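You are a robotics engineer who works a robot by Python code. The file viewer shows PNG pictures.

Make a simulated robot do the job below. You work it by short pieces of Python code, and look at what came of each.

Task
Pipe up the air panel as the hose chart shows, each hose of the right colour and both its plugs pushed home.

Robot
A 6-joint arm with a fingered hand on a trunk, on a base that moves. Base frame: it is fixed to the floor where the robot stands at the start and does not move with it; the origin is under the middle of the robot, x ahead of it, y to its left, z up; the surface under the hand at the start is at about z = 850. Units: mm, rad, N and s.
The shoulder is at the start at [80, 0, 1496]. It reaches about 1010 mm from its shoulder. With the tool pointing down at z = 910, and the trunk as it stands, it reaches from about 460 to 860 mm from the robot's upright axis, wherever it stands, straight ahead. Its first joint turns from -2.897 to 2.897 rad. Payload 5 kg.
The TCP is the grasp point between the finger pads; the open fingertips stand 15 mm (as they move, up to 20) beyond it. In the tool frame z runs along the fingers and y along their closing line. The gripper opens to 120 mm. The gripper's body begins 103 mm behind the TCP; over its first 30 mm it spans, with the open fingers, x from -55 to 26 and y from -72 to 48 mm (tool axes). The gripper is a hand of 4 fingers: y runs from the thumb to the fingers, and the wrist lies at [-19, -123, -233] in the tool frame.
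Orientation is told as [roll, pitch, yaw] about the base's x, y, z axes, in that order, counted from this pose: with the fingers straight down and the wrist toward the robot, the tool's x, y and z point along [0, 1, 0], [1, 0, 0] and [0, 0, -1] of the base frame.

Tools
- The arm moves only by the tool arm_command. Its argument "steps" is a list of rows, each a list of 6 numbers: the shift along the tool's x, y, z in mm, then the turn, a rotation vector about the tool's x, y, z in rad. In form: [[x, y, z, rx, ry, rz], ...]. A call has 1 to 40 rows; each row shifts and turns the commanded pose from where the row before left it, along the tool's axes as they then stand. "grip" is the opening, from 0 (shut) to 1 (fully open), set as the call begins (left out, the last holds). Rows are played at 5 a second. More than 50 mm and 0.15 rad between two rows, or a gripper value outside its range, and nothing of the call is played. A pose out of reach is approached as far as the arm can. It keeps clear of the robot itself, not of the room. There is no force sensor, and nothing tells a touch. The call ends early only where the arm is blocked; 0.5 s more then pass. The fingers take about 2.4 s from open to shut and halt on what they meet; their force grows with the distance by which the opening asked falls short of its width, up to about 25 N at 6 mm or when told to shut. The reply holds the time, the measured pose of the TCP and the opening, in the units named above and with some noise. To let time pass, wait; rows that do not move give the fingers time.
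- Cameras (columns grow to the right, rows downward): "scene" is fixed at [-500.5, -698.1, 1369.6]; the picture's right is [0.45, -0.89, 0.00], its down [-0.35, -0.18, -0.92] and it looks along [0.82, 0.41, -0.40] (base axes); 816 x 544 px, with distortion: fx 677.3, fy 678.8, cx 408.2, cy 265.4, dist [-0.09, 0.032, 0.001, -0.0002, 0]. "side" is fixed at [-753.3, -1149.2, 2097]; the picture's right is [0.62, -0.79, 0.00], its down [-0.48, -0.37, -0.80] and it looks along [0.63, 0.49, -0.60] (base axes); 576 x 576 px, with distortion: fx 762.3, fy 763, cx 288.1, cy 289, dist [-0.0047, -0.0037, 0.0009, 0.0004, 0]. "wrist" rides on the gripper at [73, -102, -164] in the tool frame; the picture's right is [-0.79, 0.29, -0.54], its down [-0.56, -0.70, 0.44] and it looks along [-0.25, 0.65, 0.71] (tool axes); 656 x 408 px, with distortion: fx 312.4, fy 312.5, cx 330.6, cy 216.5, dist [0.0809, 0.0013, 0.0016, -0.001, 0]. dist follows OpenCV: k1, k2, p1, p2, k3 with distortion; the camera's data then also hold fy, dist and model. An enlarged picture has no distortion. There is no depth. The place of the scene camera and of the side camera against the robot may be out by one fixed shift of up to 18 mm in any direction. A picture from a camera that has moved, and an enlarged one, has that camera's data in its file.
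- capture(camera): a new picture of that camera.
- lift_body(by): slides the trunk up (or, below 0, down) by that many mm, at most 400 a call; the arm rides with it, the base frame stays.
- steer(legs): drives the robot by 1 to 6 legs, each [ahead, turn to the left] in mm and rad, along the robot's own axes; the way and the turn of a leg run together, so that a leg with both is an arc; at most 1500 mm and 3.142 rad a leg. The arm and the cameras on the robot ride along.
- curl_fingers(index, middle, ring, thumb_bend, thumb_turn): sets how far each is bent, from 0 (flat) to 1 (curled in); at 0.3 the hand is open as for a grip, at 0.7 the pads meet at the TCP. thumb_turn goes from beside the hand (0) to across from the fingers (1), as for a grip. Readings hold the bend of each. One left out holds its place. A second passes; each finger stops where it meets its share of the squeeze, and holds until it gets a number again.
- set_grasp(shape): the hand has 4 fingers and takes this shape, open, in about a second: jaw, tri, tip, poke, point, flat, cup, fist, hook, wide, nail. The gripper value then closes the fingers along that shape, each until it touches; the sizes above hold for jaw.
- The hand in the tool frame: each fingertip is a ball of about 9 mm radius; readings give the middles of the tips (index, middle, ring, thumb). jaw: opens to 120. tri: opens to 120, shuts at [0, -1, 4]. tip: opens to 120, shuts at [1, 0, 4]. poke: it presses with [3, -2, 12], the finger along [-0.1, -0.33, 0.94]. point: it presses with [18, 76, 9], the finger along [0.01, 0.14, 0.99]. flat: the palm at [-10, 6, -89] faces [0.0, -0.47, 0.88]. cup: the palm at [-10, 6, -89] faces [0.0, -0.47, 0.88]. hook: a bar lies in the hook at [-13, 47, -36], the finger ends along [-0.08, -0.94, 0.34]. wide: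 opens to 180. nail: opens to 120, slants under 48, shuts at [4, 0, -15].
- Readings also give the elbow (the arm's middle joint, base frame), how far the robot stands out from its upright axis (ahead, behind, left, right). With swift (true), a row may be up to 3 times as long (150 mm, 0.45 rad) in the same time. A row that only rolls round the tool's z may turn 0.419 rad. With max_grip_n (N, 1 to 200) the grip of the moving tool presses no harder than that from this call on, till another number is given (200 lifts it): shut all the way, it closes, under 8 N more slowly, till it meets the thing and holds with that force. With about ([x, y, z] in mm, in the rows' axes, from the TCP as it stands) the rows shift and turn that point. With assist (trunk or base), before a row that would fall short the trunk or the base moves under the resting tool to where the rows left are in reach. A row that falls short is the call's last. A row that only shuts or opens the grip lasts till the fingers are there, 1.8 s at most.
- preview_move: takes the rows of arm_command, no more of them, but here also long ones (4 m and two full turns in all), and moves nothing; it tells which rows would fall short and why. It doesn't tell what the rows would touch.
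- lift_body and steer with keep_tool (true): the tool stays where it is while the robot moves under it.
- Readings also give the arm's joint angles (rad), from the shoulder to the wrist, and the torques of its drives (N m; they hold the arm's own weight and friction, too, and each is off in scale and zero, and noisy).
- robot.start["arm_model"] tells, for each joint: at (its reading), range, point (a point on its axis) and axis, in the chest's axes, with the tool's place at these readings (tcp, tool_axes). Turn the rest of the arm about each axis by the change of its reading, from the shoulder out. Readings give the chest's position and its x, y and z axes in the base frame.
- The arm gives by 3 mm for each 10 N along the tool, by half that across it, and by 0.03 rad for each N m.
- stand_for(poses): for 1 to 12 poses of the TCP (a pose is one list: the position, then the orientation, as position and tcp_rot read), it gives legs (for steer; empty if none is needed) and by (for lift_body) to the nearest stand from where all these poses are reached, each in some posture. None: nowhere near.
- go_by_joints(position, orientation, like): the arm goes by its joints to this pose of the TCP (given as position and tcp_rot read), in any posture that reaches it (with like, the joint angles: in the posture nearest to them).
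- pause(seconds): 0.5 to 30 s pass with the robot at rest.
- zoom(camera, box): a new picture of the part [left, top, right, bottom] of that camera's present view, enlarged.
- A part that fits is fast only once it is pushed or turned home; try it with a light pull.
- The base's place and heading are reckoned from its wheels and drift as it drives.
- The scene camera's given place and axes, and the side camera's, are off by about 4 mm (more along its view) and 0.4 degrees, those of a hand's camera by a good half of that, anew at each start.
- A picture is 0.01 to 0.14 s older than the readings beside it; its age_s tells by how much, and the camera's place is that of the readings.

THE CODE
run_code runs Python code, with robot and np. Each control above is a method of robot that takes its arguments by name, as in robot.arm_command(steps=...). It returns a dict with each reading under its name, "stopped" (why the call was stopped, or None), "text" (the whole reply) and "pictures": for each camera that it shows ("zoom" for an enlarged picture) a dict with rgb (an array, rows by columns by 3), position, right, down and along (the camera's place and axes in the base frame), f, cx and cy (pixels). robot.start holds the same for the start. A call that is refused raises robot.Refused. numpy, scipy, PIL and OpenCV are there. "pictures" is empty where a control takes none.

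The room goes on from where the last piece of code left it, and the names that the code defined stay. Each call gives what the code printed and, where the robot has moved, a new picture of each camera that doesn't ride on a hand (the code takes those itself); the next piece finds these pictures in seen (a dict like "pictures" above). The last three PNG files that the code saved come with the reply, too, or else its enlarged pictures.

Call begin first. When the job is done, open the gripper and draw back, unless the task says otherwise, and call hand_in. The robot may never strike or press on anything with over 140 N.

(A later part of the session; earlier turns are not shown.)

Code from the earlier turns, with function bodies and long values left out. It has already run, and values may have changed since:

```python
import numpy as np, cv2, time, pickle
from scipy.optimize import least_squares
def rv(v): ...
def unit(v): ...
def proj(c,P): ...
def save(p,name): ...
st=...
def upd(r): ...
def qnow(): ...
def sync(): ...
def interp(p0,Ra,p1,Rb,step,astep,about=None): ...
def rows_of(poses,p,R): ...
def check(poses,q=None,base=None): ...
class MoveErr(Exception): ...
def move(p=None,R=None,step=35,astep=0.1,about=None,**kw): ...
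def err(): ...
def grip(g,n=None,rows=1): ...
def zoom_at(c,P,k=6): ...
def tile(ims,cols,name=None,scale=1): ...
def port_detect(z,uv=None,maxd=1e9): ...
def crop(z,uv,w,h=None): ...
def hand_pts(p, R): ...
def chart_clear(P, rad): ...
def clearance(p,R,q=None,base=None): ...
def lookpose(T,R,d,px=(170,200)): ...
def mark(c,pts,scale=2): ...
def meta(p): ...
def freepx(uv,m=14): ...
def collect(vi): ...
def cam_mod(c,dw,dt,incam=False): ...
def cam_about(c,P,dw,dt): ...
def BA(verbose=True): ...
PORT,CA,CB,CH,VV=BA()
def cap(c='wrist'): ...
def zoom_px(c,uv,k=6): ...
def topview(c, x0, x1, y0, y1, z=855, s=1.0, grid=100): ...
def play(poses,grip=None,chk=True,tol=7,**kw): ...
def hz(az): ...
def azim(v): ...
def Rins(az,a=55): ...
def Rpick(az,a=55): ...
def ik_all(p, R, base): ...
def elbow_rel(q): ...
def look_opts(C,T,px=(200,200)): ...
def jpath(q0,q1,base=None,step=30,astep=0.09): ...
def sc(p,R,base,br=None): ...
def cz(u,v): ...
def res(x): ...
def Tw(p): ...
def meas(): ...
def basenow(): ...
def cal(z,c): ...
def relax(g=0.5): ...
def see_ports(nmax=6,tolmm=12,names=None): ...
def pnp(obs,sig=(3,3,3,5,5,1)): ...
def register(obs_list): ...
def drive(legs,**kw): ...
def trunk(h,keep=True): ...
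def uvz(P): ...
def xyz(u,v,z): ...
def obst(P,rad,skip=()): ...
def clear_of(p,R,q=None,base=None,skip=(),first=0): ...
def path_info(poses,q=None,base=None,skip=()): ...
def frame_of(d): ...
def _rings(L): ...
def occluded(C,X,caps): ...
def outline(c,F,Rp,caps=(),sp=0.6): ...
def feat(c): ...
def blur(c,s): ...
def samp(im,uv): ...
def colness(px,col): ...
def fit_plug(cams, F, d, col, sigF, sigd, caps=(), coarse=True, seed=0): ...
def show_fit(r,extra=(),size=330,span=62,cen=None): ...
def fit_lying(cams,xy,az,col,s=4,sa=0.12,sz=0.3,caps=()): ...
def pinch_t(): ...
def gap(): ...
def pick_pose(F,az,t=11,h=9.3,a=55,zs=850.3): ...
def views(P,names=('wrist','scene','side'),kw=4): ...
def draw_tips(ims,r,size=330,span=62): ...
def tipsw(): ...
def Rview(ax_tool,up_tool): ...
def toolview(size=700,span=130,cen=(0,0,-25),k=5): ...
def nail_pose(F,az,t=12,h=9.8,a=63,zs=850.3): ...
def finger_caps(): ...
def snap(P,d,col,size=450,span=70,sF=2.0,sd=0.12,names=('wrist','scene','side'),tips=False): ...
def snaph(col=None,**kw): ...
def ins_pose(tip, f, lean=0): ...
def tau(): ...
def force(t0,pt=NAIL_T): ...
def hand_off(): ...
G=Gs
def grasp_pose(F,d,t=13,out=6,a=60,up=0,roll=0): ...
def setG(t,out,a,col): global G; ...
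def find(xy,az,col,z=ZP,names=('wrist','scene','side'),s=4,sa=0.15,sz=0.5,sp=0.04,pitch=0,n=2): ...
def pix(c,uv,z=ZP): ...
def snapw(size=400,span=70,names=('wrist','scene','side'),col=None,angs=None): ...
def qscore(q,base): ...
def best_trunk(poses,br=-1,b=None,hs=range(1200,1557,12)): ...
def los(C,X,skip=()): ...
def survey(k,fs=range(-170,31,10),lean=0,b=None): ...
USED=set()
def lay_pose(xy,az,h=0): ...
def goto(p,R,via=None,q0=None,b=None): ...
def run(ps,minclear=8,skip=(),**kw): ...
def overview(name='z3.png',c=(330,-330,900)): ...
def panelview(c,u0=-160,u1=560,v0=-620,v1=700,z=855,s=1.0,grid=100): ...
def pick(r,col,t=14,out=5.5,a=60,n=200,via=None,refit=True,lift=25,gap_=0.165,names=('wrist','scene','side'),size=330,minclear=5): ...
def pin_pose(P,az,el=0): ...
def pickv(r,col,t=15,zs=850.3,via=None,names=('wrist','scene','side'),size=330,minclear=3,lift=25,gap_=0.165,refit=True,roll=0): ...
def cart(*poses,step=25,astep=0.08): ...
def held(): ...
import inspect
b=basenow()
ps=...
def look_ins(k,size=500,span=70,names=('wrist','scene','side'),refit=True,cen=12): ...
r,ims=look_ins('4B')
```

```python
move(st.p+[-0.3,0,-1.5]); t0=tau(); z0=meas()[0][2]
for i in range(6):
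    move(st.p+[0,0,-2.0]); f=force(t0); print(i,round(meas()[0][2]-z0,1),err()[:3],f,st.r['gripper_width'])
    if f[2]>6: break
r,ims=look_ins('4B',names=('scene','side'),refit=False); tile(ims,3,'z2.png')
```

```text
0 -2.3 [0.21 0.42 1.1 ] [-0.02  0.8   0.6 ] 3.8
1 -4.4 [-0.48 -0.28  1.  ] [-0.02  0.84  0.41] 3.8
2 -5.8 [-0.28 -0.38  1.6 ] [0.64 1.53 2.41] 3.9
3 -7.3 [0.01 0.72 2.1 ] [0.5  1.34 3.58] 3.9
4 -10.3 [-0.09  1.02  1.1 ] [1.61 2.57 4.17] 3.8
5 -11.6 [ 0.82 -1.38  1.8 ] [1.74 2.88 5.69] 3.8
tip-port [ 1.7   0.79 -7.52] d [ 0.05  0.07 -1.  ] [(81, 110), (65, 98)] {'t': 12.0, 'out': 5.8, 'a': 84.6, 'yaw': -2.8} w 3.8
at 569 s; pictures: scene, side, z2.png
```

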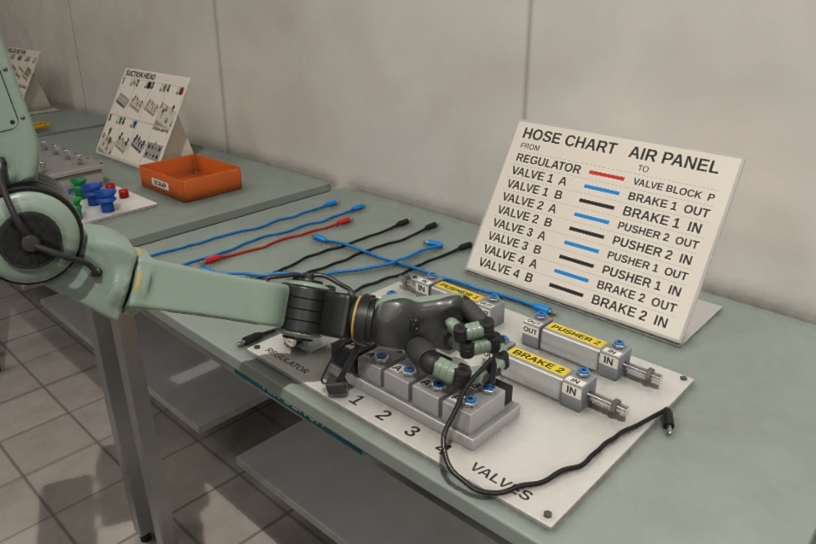

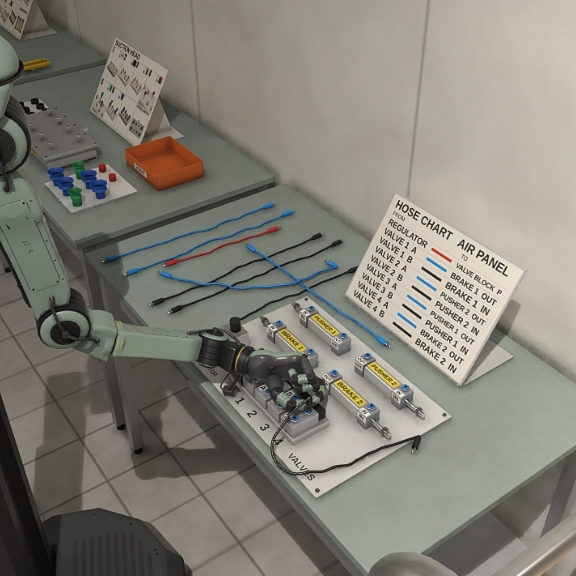

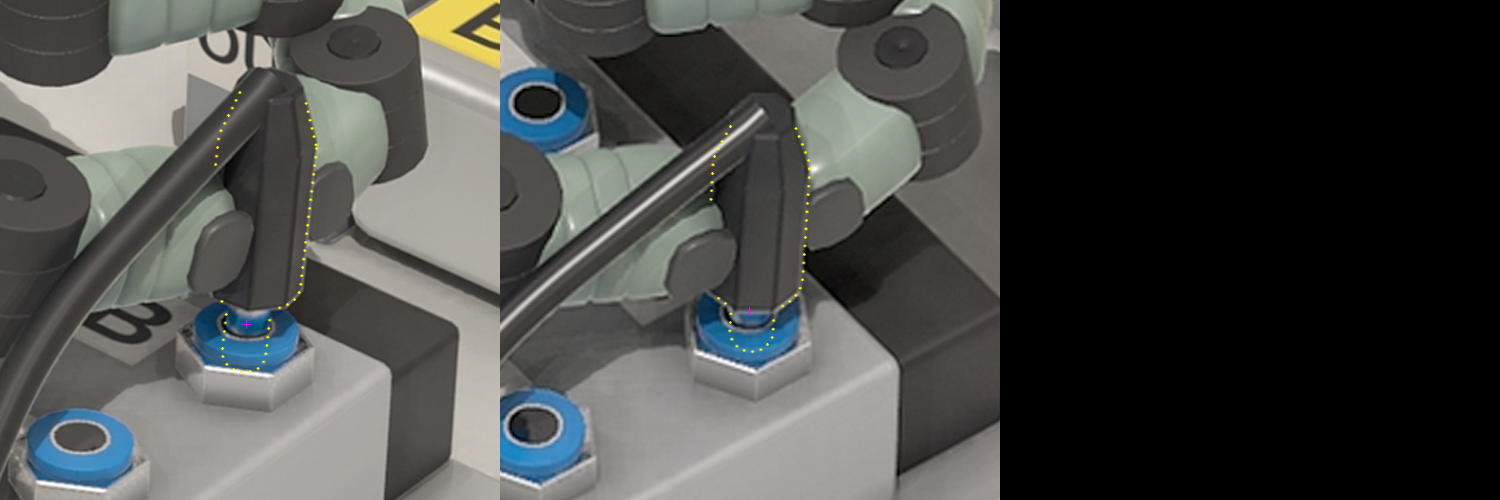

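```python
move(st.p+[0.5,1.0,0])
for i in range(7):
    move(st.p+[0,0,-1.5]); f=force(t0); print(i,round(meas()[0][2]-z0,1),err()[:3],f,st.r['gripper_width'])
    if f[2]>15: break
r,ims=look_ins('4B',names=('scene','side'),refit=False); tile(ims,3,'z2.png')
```

```text
0 -13.0 [-0.19 -0.28  1.9 ] [1.02 2.49 6.96] 3.8
1 -13.7 [ 0.72 -1.18  2.7 ] [1.25 3.78 8.55] 3.8
2 -13.5 [ 0.21 -0.58  4.4 ] [ 1.28  4.25 10.77] 3.8
3 -14.3 [1.31 0.03 5.1 ] [ 0.46  2.48 12.09] 3.7
4 -15.8 [ 0.11 -0.38  5.1 ] [ 0.39  4.64 14.18] 3.7
5 -16.1 [ 0.11 -0.38  6.3 ] [ 1.54  2.05 14.17] 3.7
6 -17.7 [0.51 0.72 6.2 ] [ 0.19  2.68 13.02] 3.7
tip-port [  3.83   2.04 -13.66] d [ 0.08  0.07 -0.99] [(87, 114), (62, 98)] {'t': 12.0, 'out': 5.8, 'a': 84.6, 'yaw': -2.8} w 3.7
at 572 s; pictures: scene, side, z2.png
```

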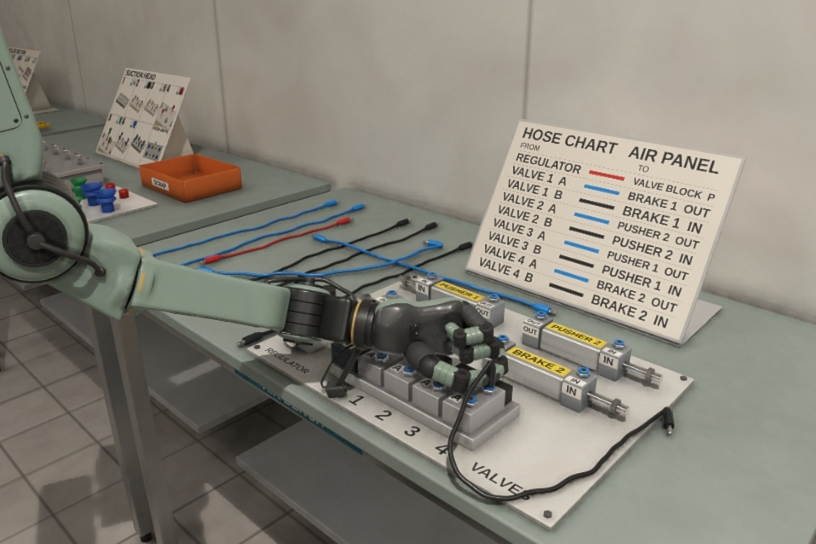

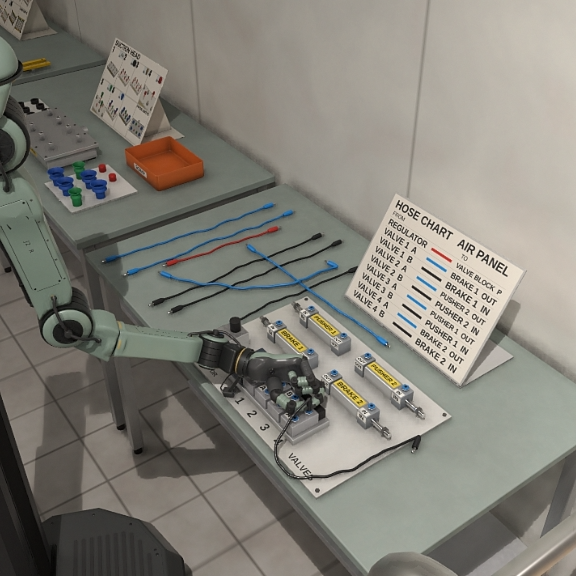

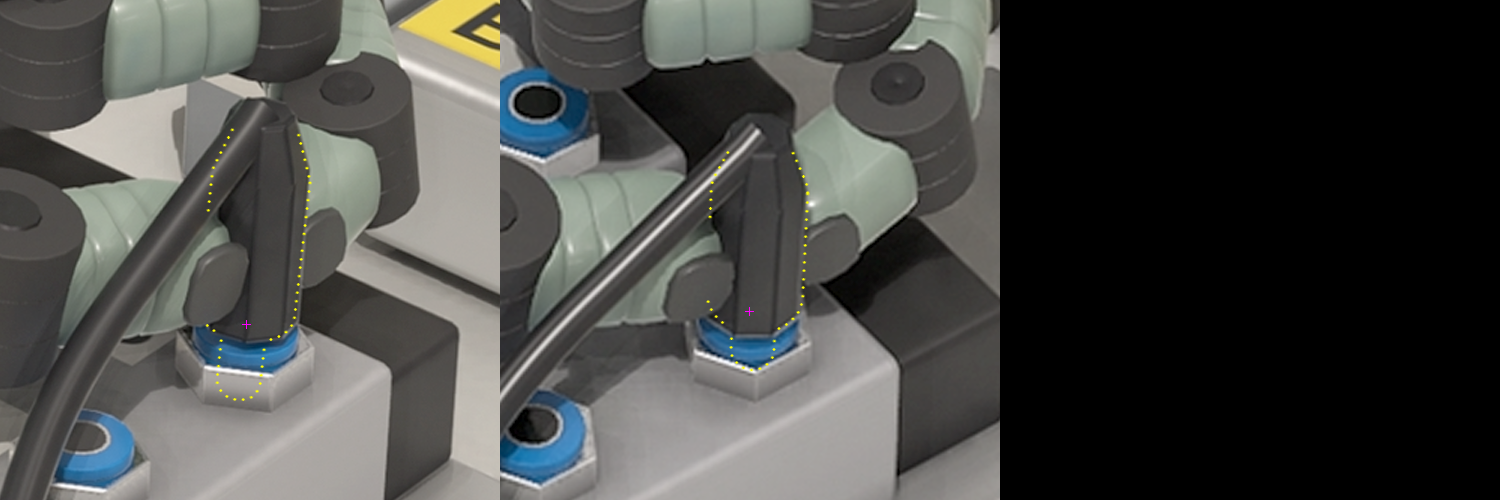

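```python
src='''
def look_ins(k,size=500,span=70,names=('wrist','scene','side'),refit=True,cen=12):
    p,R=meas(); F=p+R@G['F']; d=R@unit(G['d']); cams=views(PORT[k]+[0,0,cen],names); Rp=frame_of(d)
    r=fit_plug(cams,F,d,G['col'],np.eye(3)*1.5,Rp[:,:2]*0.08,finger_caps())
    if refit: G['F']=R.T@(r['F']-p); G['d']=R.T@r['d']; G['r']=r
    print('tip-port',r['tip']-PORT[k],'d',r['d'],r['q'],hand_off(),'w',st.r['gripper_width'])
    return r,show_fit(r,[PORT[k]],size=size,span=span,cen=PORT[k]+[0,0,cen])
def seat(k,col,g0=1.5,names=('scene','side'),size=500,span=50,caps=True,cams=None):
    # gap between the plug's front face and the port's mouth, the pin held on the port's axis
    cams=views(PORT[k]+[0,0,12],names) if cams is None else cams; caps=finger_caps() if caps else (); P=PORT[k]
    x=np.array([g0,0,0,0,0.])
    def pose(x):
        d=unit([x[1],x[2],-1]); return P+[x[3],x[4],0]-(x[0]+3)*d-[0,0,3],frame_of(d)
    for rngmm in (2.5,1.5,0.9,0.6,0.5):
        Fx,Rx=pose(x); data=[]
        for c in cams:
            X,N,Lb,kk=outline(c,Fx,Rx,caps,0.4); m_=Lb==0; X,N=X[m_],N[m_]
            if len(X)<4: data.append(None); continue
            uv=proj(c,Fx+X@Rx.T); m=max(rngmm*kk,2); s=np.arange(-m-1,m+1.01,0.5); im=blur(c,max(0.5,0.1*kk))
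            pr=samp(im,uv[:,None]+N[:,None]*s[None,:,None]); g=np.linalg.norm(pr[:,4:]-pr[:,:-4],axis=-1); ss=s[2:-2]
            cn=colness(pr,col); g=g*(0.3+np.clip(cn[:,:-4]-cn[:,4:],0,1)) if col!='blue' else g
            j=(g*np.exp(-0.5*(ss/m/0.9)**2)).argmax(1); gm=g[np.arange(len(j)),j]
            data.append((X,N,uv+N*ss[j][:,None],np.clip((gm-4)/15,0,1)*((j>0)&(j<len(ss)-1)),kk))
        def res(y):
            Fy,Ry=pose(y); o=[(y-[g0,0,0,0,0])/[4,0.06,0.06,0.08,0.08]]
            for c,D in zip(cams,data):
                if D is None: continue
                e=((proj(c,Fy+D[0]@Ry.T)-D[2])*D[1]).sum(1)/D[4]; o.append(D[3]*np.sign(e)*np.sqrt(np.log1p((e/0.3)**2))*0.55)
            return np.concatenate(o)
        x=least_squares(res,x+1e-6,max_nfev=20).x
    Fx,Rx=pose(x); r=dict(F=Fx,d=Rx[:,2],cams=cams,caps=caps,gap=x[0],x=x)
    print(k,'gap %.2f tilt'%x[0],np.degrees(x[1:3]),'off',x[3:])
    return r,show_fit(r,size=size,span=span,cen=P+[0,0,12])
'''
exec(src); open('libI.py','w').write(src)
r,ims=seat('4B','black',2.0); tile(ims,2,'z2.png')
```

```text
4B gap 2.46 tilt [-0.58  0.83] off [ 0.01 -0.03]
at 572 s; pictures: z2.png
```

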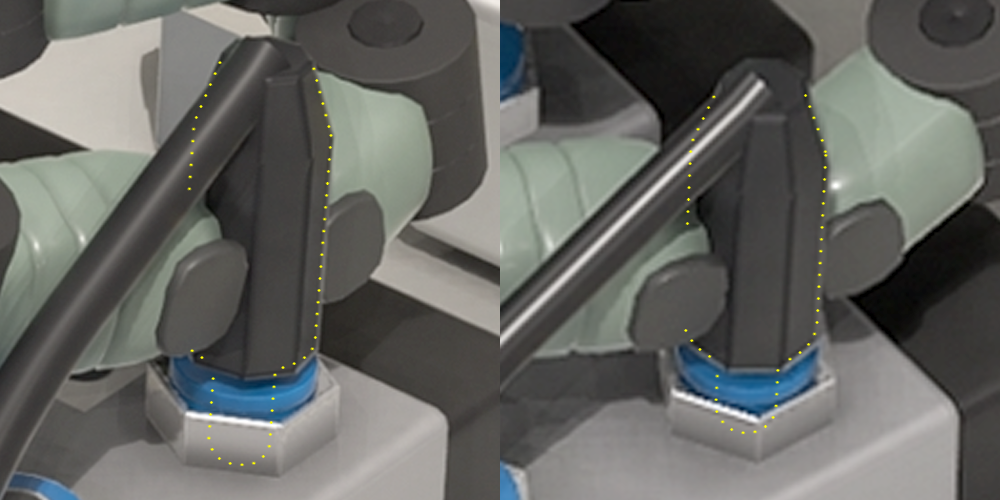

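```python
allims=[]
for i in range(4):
    move(st.p+[0,0,-1.5]); f=force(t0); print(i,round(meas()[0][2]-z0,1),err()[:3],f,st.r['gripper_width'])
    r,ims=seat('4B','black',r['gap']-0.5,size=400); allims+=ims
    if f[2]>22: break
tile(allims[0::2]+allims[1::2],len(allims)//2,'z2.png')
```

```text
0 -18.7 [0.61 0.42 6.7 ] [ 1.02  2.69 14.49] 3.7
4B gap 1.33 tilt [-1.35  1.24] off [-0.   -0.01]
time: 573.3
position: [178.3, -488.0, 926.4]
tcp_rot: [-1.423, -0.053, -0.394]
gripper_width: 3.7
shape: nail
bend: [0.75, 1.0, 1.0, 0.48, 1.0]
fingertips: [[5.0, 10.9, -15.0], [-10.8, -2.1, -69.4], [-33.0, -4.4, -78.4], [0.7, -12.8, -17.2]]
joint angles: [-0.143, 0.026, 0.0, 1.103, -1.897, -0.808, 0.667]
joint torques: [0.25, 2.86, -0.4, 1.53, 1.2, 0.93, 0.53]
elbow: [-96.4, -80.3, 1152.6]
joints allow a turn about the tool's z of: [0.524, -2.094]
trunk travel left (down, up): [-839.0, 1.0]
robot x, y, heading: [-204.4, 3.0, -0.695]
stands out: [653.0, 296.0, 338.0, 338.0]
chest position: [-201.1, 0.9, 1557.9]
chest axes: [[0.7674, -0.6412, 0.0014], [0.6412, 0.7674, -0.0002], [-0.001, 0.0011, 1.0]] [ 0.61  0.32  8.1  15.8  -4.56  2.23]
Traceback (most recent call last):
  File "code94", line 3, in <module>
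    move(st.p+[0,0,-1.5]); f=force(t0); print(i,round(meas()[0][2]-z0,1),err()[:3],f,st.r['gripper_width'])
    ~~~~^^^^^^^^^^^^^^^^^
MoveErr: None
at 573 s; pictures: scene, side, 980_zoom.png, 981_zoom.png
```

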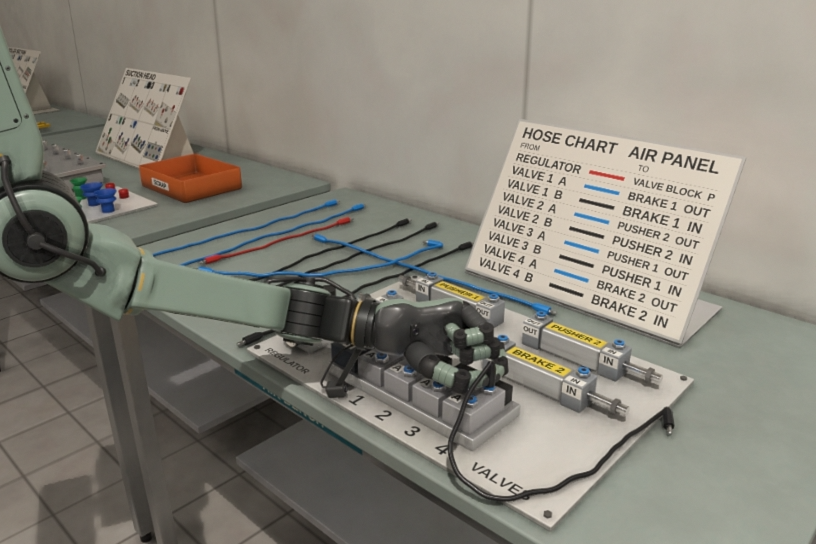

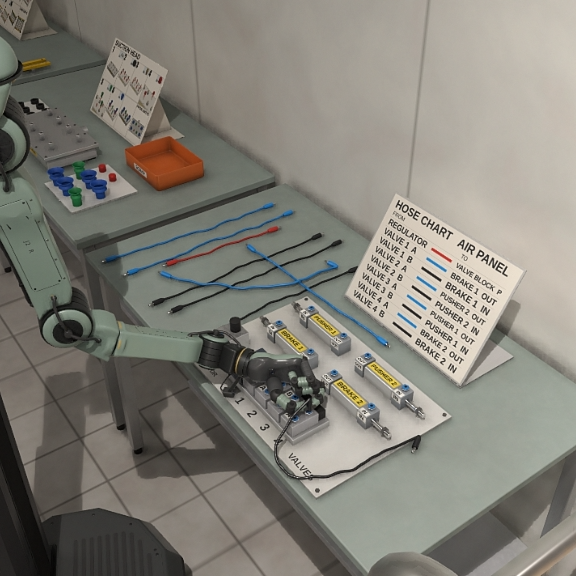

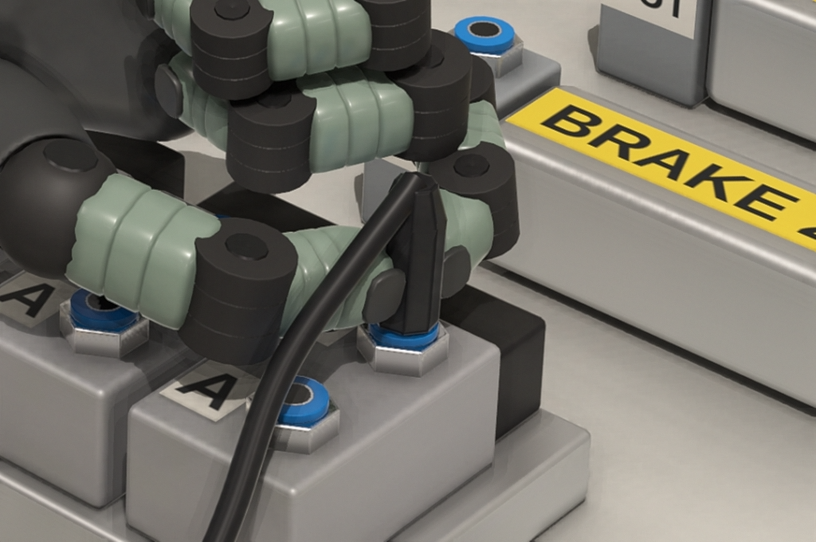

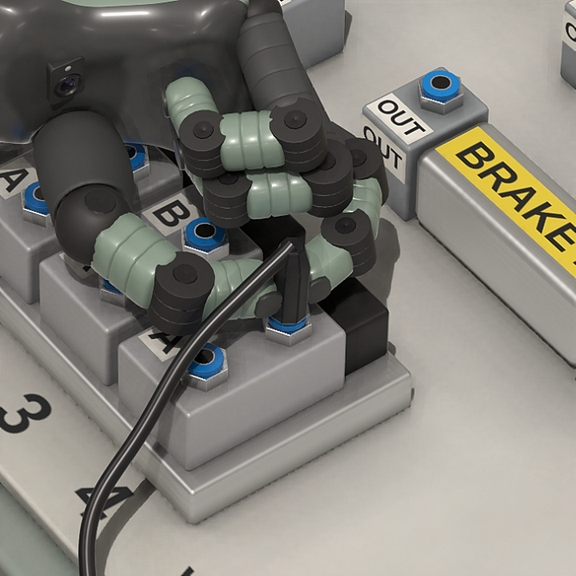

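```python
p,R=meas(); st.p=p-np.array([0.61,0.32,8.1]); st.R=rv(-np.array([15.8,-4.56,2.23])/1000)@R
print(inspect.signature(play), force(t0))
r,ims=seat('4B','black',0.8,size=400); allims+=ims
for i in range(2):
    move(st.p+[0,0,-1.5],tol=20); f=force(t0); print(i,round(meas()[0][2]-z0,1),err()[:3],f,st.r['gripper_width'],st.r['fingertips'][0],st.r['fingertips'][3])
    r,ims=seat('4B','black',r['gap']-0.3,size=400); allims+=ims
    if f[2]>22: break
tile(allims[0::2]+allims[1::2],len(allims)//2,'z2.png')
```

```text
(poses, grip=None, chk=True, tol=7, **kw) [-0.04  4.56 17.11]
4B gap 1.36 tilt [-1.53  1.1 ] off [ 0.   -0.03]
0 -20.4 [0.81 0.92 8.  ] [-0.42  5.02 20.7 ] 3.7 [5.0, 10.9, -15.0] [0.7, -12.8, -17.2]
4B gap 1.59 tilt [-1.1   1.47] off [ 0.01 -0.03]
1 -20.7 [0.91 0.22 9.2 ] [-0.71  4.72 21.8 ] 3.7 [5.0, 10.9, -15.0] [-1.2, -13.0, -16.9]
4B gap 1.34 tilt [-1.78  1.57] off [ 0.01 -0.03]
at 574 s; pictures: scene, side, z2.png
```

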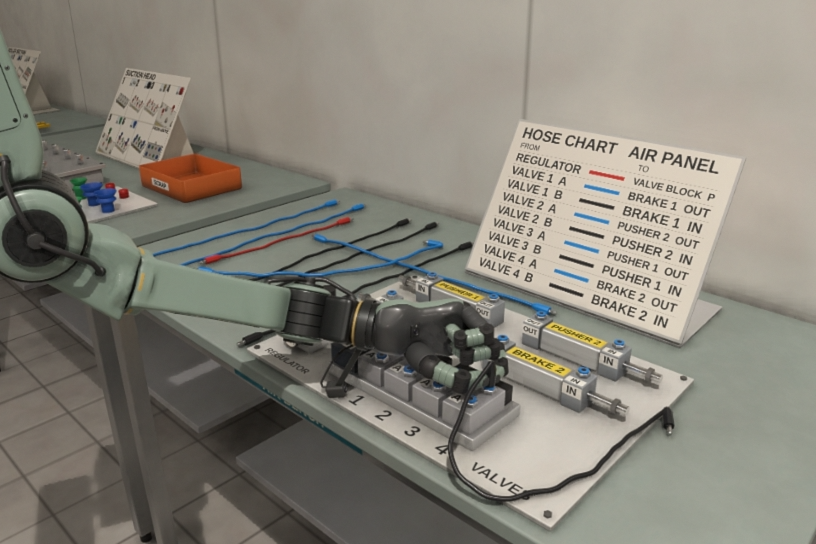

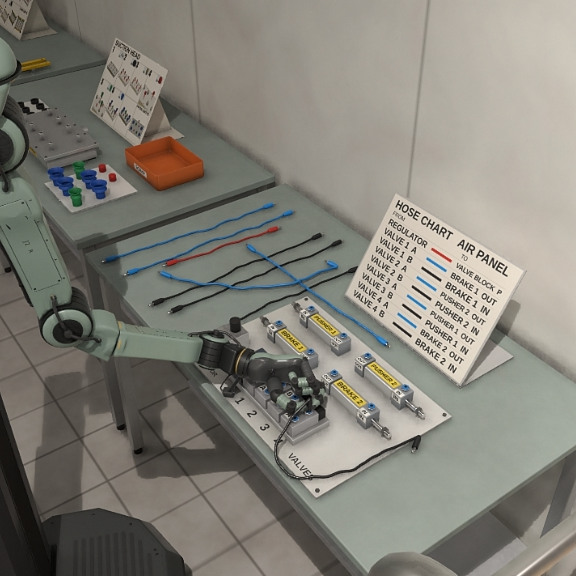

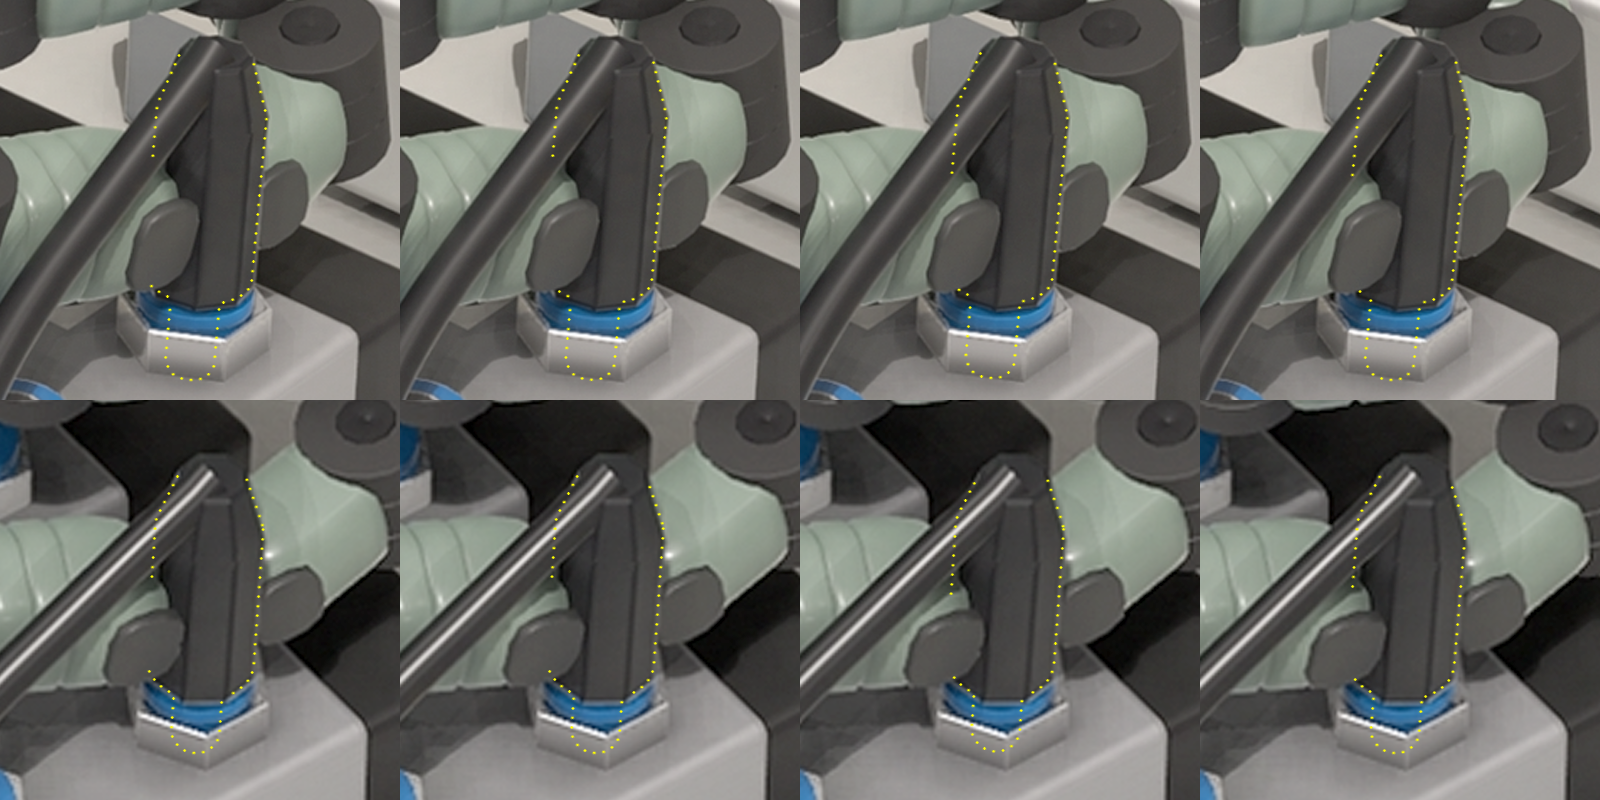

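```python
allims=[]
move(st.p+[0,0,7.5],step=3,tol=20); print(force(t0),err()[:3]); 
r,ims=seat('4B','black',1.3,size=400); allims+=ims
for i in range(8):
    move(st.p+[0,0,1.5],tol=20); f=force(t0); print(i,round(meas()[0][2]-z0,1),err()[:3],f,st.r['gripper_width'],st.r['fingertips'][0],st.r['fingertips'][3])
    if i%2==1 or f[2]<-11:
        r,ims=seat('4B','black',r['gap'],size=400); allims+=ims
        if r['gap']>2.3: break
    if f[2]<-11: break
tile(allims[0::2]+allims[1::2],len(allims)//2,'z2.png')
```

```text
[2.32 0.24 4.05] [-1.49 -0.39  2.1 ]
4B gap 1.51 tilt [-0.36  1.  ] off [ 0.01 -0.03]
0 -19.9 [-1.69 -0.19  1.  ] [ 2.18 -0.13  2.04] 3.7 [4.7, 11.4, -13.3] [0.0, -12.6, -17.1]
1 -20.3 [ 0.71 -0.48 -0.9 ] [1.95 1.81 0.27] 3.8 [4.7, 11.4, -13.3] [0.0, -12.6, -17.1]
4B gap 1.62 tilt [1.14 0.54] off [-0.01 -0.01]
2 -19.9 [-0.59 -0.78 -2.  ] [ 1.4   1.03 -3.17] 3.9 [4.7, 11.4, -13.3] [0.7, -13.1, -16.5]
3 -19.2 [-1.69  0.01 -2.8 ] [ 0.24  0.28 -6.52] 3.8 [4.9, 10.8, -15.3] [1.9, -12.7, -17.4]
4B gap 2.01 tilt [ 3.52 -0.42] off [-0.   -0.01]
4 -15.8 [-0.49 -0.58 -0.9 ] [ 0.59 -1.17 -9.72] 3.8 [5.2, 10.5, -15.0] [2.6, -13.0, -15.3]
5 -14.9 [ 0.51 -0.18 -1.5 ] [ 0.09 -0.67 -9.81] 3.7 [5.2, 10.5, -15.0] [3.4, -14.0, -15.8]
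4B gap 3.56 tilt [ 2.87 -0.16] off [-0.01 -0.01]
at 578 s; pictures: scene, side, z2.png
```

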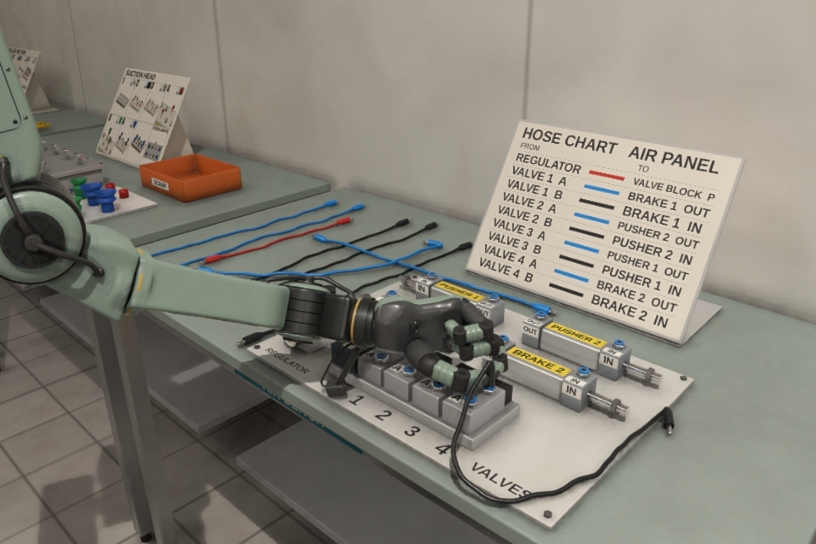

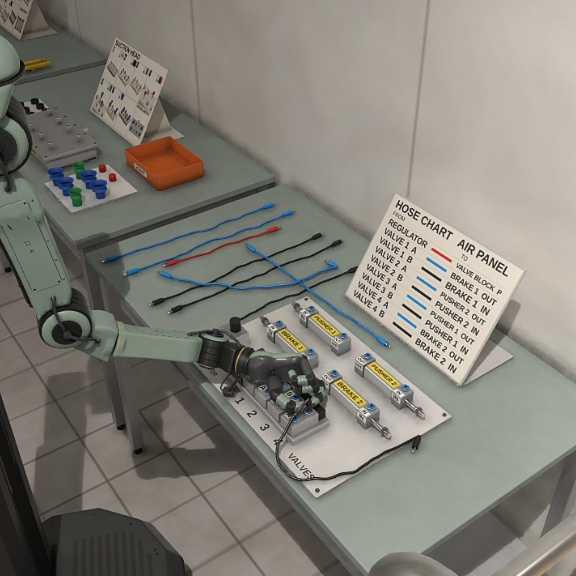

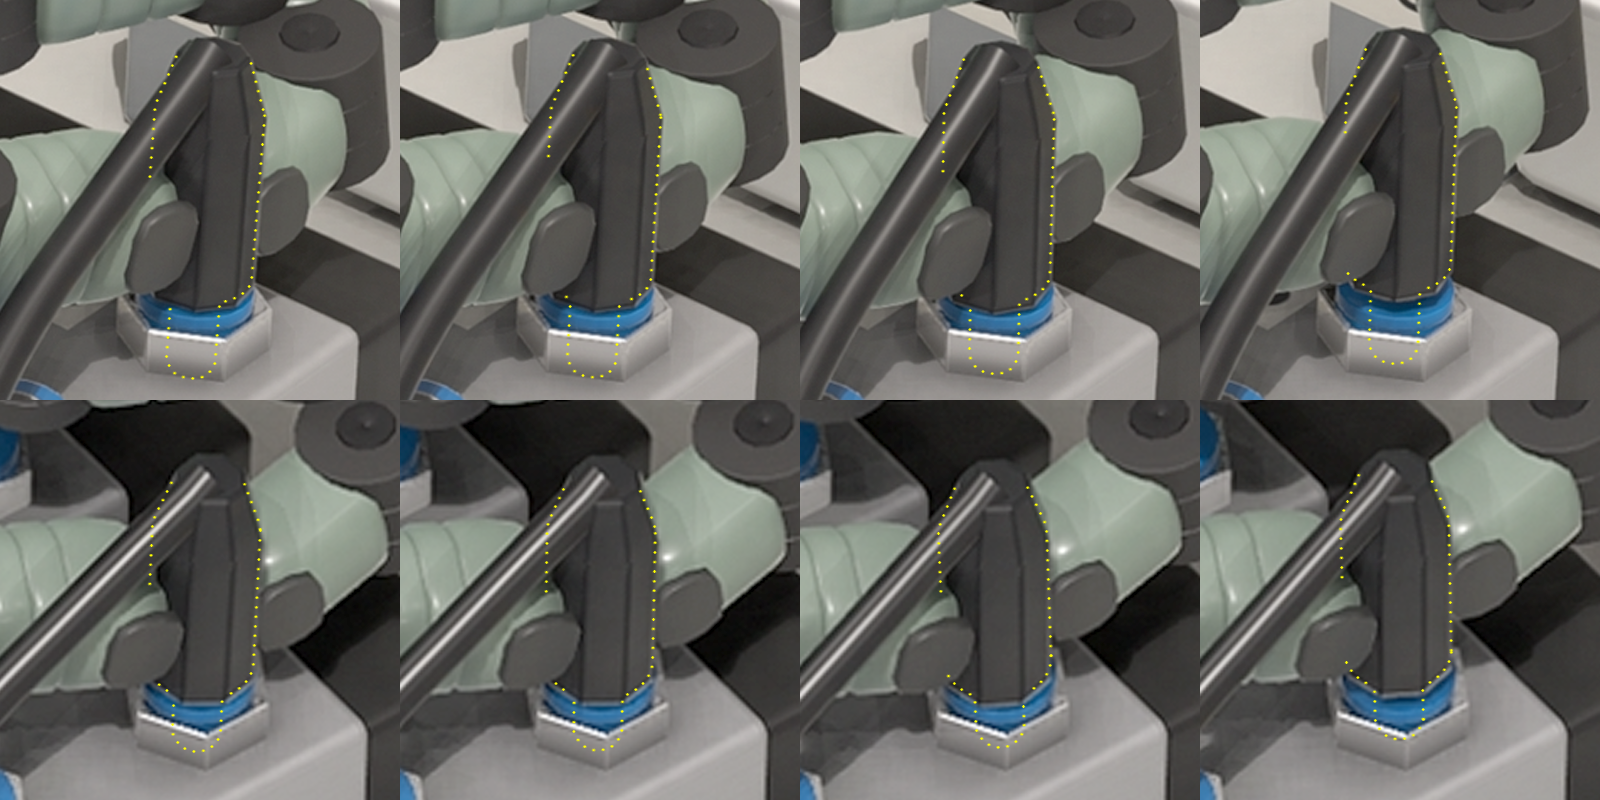

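```python
move(st.p+[0,0,-6],step=3,tol=20); print(force(t0),err()[:3])
for i in range(16):
    move(st.p+[0,0,-1.0],tol=20); f=force(t0); print(i,round(meas()[0][2]-z0,1),err()[:3],f,st.r['gripper_width'],st.r['fingertips'][0],st.r['fingertips'][3],end=' ')
    r,ims=seat('4B','black',r['gap'],size=400,names=('scene',))
    if f[2]>24: break
tile(ims,1,'z2.png')
```

```text
[1.59 3.03 4.65] [-0.49 -0.68  4.5 ]
0 -15.3 [-0.19 -0.68  5.1 ] [0.99 2.97 6.65] 3.7 [5.2, 10.5, -15.0] [2.0, -12.3, -15.5] 4B gap 2.58 tilt [-1.74 -1.11] off [ 0.01 -0.02]
1 -15.8 [-0.59 -0.18  5.6 ] [0.69 2.85 8.26] 3.7 [5.2, 10.5, -15.0] [2.0, -12.3, -15.5] 4B gap 2.59 tilt [-2.27 -0.92] off [ 0.   -0.02]
2 -16.3 [0.81 0.62 6.1 ] [ 0.62  4.48 10.2 ] 3.3 [5.2, 10.5, -15.0] [2.0, -12.3, -15.5] 4B gap 2.69 tilt [-2.27 -0.66] off [ 0.01 -0.02]
3 -16.4 [-0.09  0.32  7.  ] [ 0.32  4.27 10.34] 3.2 [5.2, 10.5, -15.0] [1.1, -13.3, -15.3] 4B gap 2.35 tilt [-2.55 -0.53] off [ 0.01 -0.03]
4 -19.8 [0.41 0.42 4.6 ] [-0.43  4.38 11.24] 3.2 [5.2, 10.5, -15.0] [1.1, -13.3, -15.3] 4B gap 2.06 tilt [-1.63 -0.03] off [ 0.01 -0.03]
5 -19.9 [ 0.51 -0.18  5.5 ] [-0.41  4.   10.82] 3.2 [5.2, 10.5, -15.0] [1.1, -13.3, -15.3] 4B gap 1.14 tilt [-1.85 -0.03] off [ 0.01 -0.02]
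6 -20.1 [ 0.51 -0.28  6.3 ] [-0.18  5.39 12.22] 3.2 [5.2, 10.5, -15.0] [1.1, -13.3, -15.3] 4B gap 1.03 tilt [-1.33  0.32] off [ 0.01 -0.03]
7 -20.3 [ 0.51 -0.28  7.1 ] [-0.47  4.23 14.13] 3.1 [5.2, 10.4, -13.5] [1.1, -13.3, -15.3] 4B gap 1.00 tilt [-1.18  0.29] off [ 0.01 -0.02]
8 -20.8 [ 1.11 -0.08  7.6 ] [-2.21  4.51 16.13] 3.3 [5.2, 10.4, -13.5] [0.6, -12.9, -16.5] 4B gap 1.13 tilt [-1.07  0.58] off [ 0.01 -0.03]
9 -21.3 [1.21 0.02 8.1 ] [-2.67  0.83 16.55] 3.0 [5.2, 10.4, -13.5] [0.3, -13.6, -16.8] 4B gap 1.26 tilt [-0.7  0.6] off [ 0.01 -0.03]
10 -22.0 [ 2.61 -0.47  8.4 ] [-2.89  3.91 18.37] 3.0 [5.2, 10.4, -13.5] [0.3, -13.6, -16.8] 4B gap 1.13 tilt [-1.21  0.34] off [ 0.01 -0.03]
time: 583.6
position: [179.2, -490.5, 923.5]
tcp_rot: [-1.408, -0.046, -0.386]
gripper_width: 3.4
shape: nail
bend: [0.75, 1.0, 1.0, 0.48, 1.0]
fingertips: [[5.1, 10.5, -14.2], [-10.8, -2.1, -69.4], [-33.0, -4.4, -78.4], [0.3, -13.8, -17.0]]
joint angles: [-0.138, 0.019, 0.0, 1.124, -1.876, -0.78, 0.646]
joint torques: [-0.98, 10.08, -0.44, 12.48, -1.19, -0.16, 0.22]
elbow: [-101.4, -77.2, 1149.8]
joints allow a turn about the tool's z of: [0.524, -2.094]
trunk travel left (down, up): [-837.0, 3.0]
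robot x, y, heading: [-204.4, 3.0, -0.695]
stands out: [653.0, 296.0, 338.0, 338.0]
chest position: [-200.5, -0.0, 1557.1]
chest axes: [[0.7674, -0.6412, 0.0011], [0.6412, 0.7674, 0.0001], [-0.0009, 0.0006, 1.0]]
stopped in row 1: the arm was blocked; the commanded pose is now the measured one [ 1.52 -2.18  9.7  32.34 -3.66 10.93]
Traceback (most recent call last):
  File "code97", line 3, in <module>
    move(st.p+[0,0,-1.0],tol=20); f=force(t0); print(i,round(meas()[0][2]-z0,1),err()[:3],f,st.r['gripper_width'],st.r['fingertips'][0],st.r['fingertips'][3],end=' ')
    ~~~~^^^^^^^^^^^^^^^^^^^^^^^^
MoveErr: stopped in row 1: the arm was blocked; the commanded pose is now the measured one
at 584 s; pictures: scene, side, 1047_zoom.png, 1050_zoom.png, 1053_zoom.png
```

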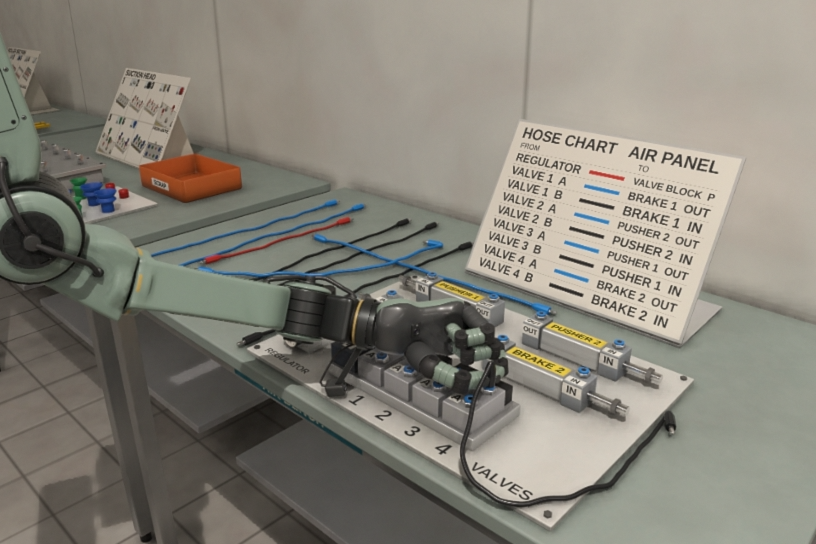

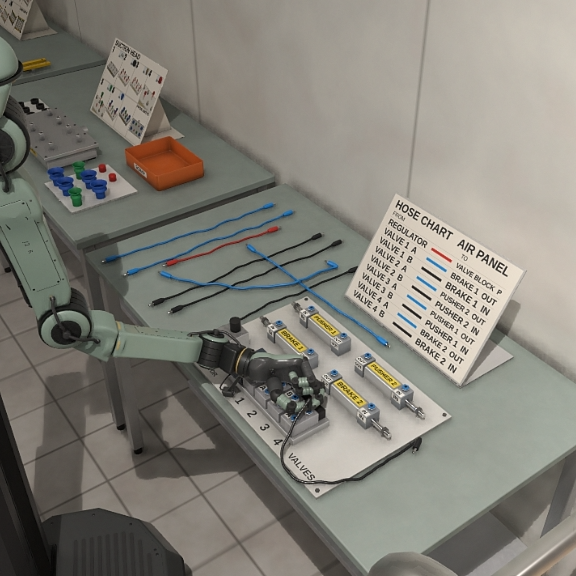

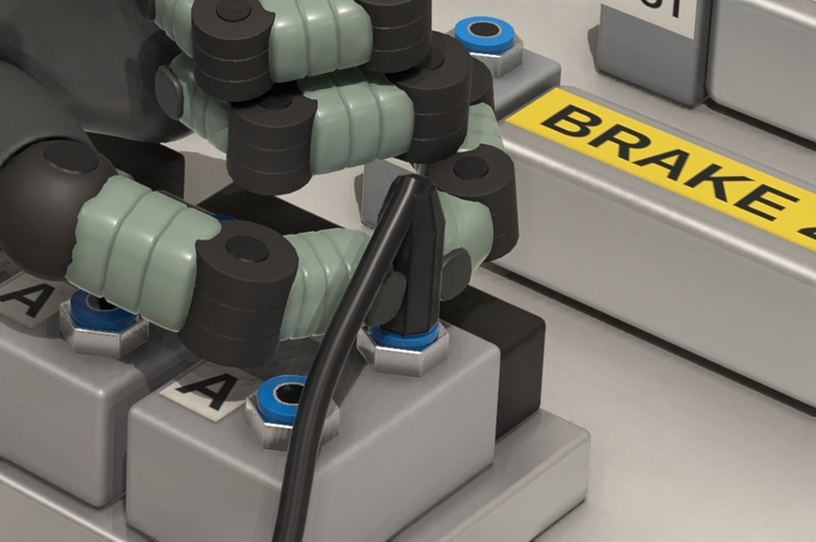

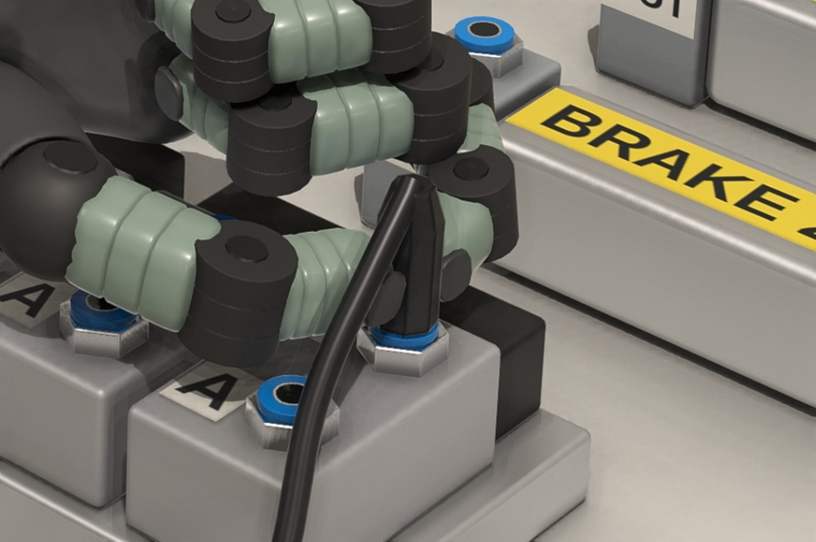

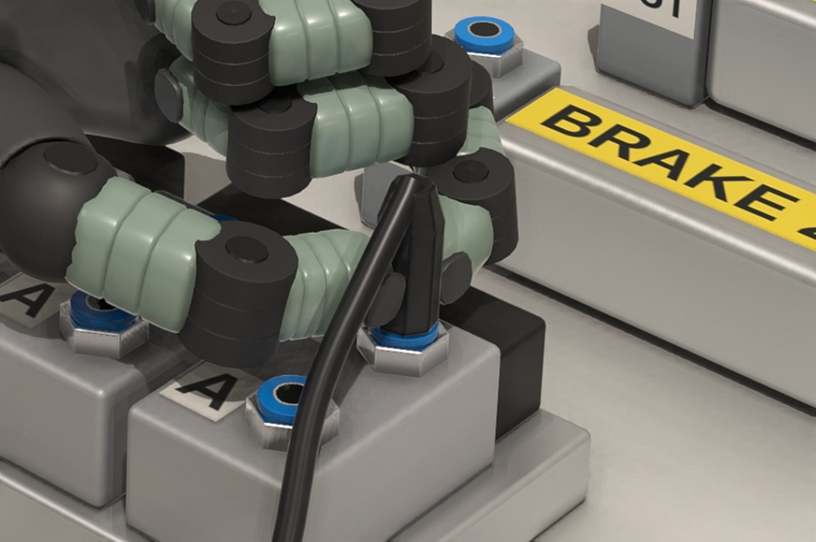

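```python
sync()
grip(0.16,rows=6); print(st.r['gripper_width'],st.r['fingertips'])
f=hz(-112)
move(st.p+[0,0,5]-3*f,step=4); move(st.p+[0,0,12]-14*f,step=8); move(st.p+[0,0,45]-10*f,step=15)
USED.add('4B')
r,ims=seat('4B','black',1.2,size=500,names=('wrist','scene','side')); tile(ims,3,'z2.png')
```

```text
21.5 [[3.8, 19.3, -14.9], [-11.1, -3.9, -55.9], [-32.4, -7.6, -66.5], [4.4, -21.3, -16.7]]
4B gap 0.18 tilt [-4.74  0.2 ] off [ 0.07 -0.02]
at 589 s; pictures: scene, side, z2.png
```

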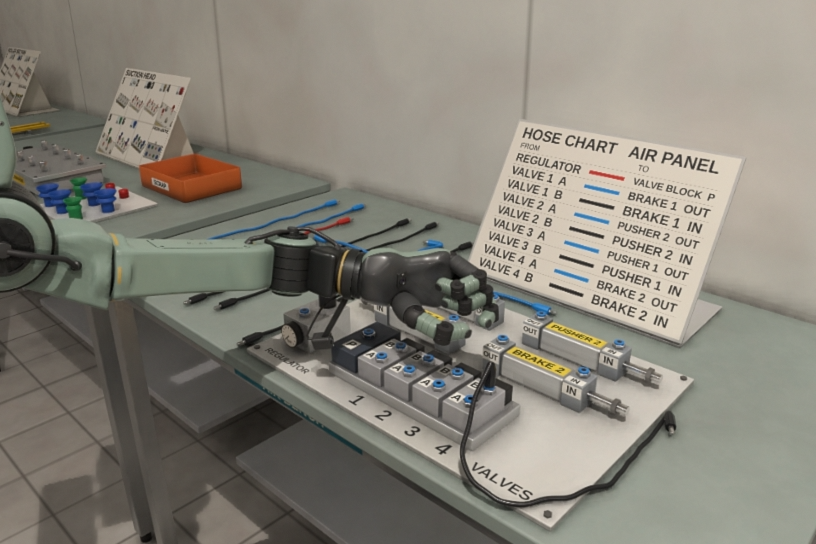

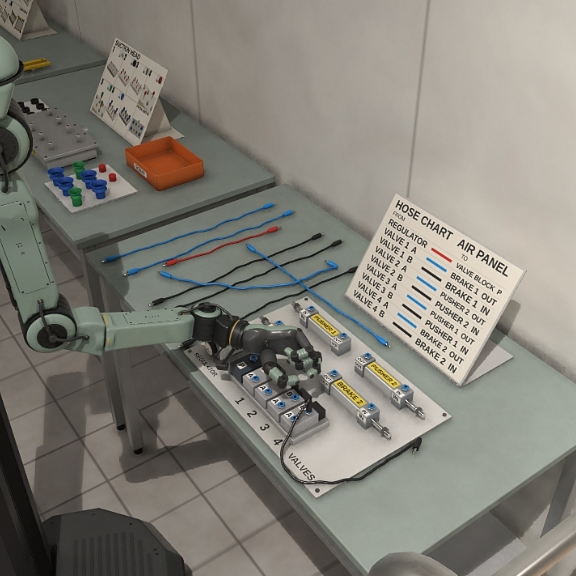

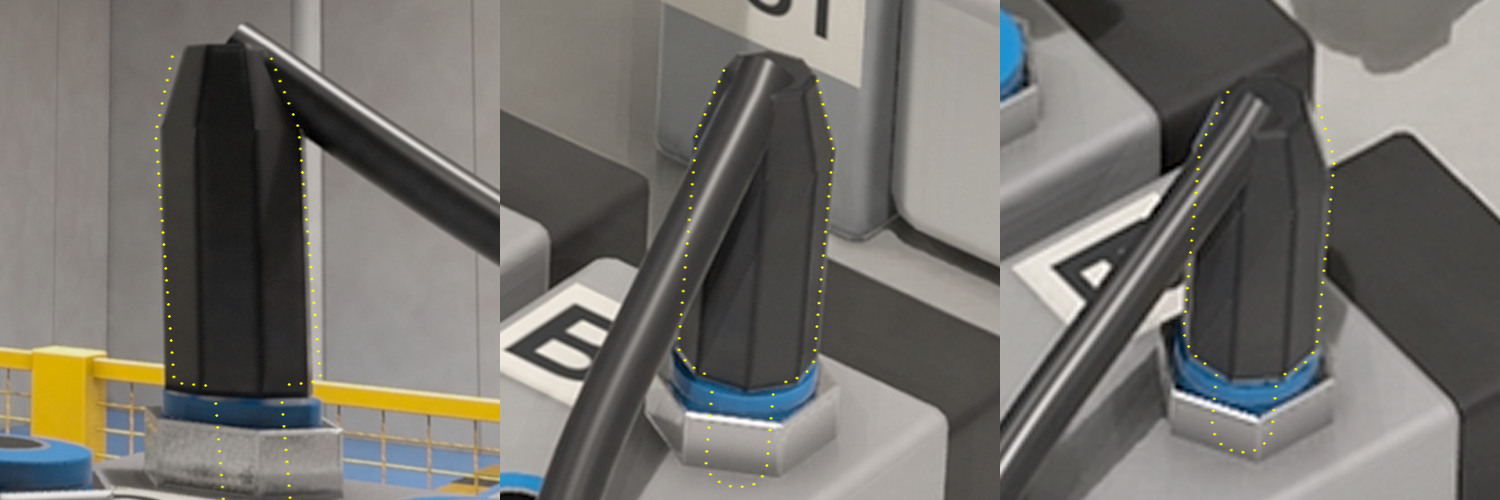

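```python
z=zoom_at('wrist',PORT['4B'],6); print(z['position']); u=proj(z,PORT['4B']); k=z['f']/np.linalg.norm(PORT['4B']-z['position']); print(k)
r2=dict(r); r2['cams']=[z]; r2['F']=r['F']+[0,0,500]
im=show_fit(r2,size=700,span=28,cen=PORT['4B'])[0]; im=(255*(im/255.)**0.7).astype(np.uint8)
save(im,'z2.png')
```

```text
[ 166.76 -265.56  935.79]
8.980006111113749
at 589 s; pictures: z2.png
```

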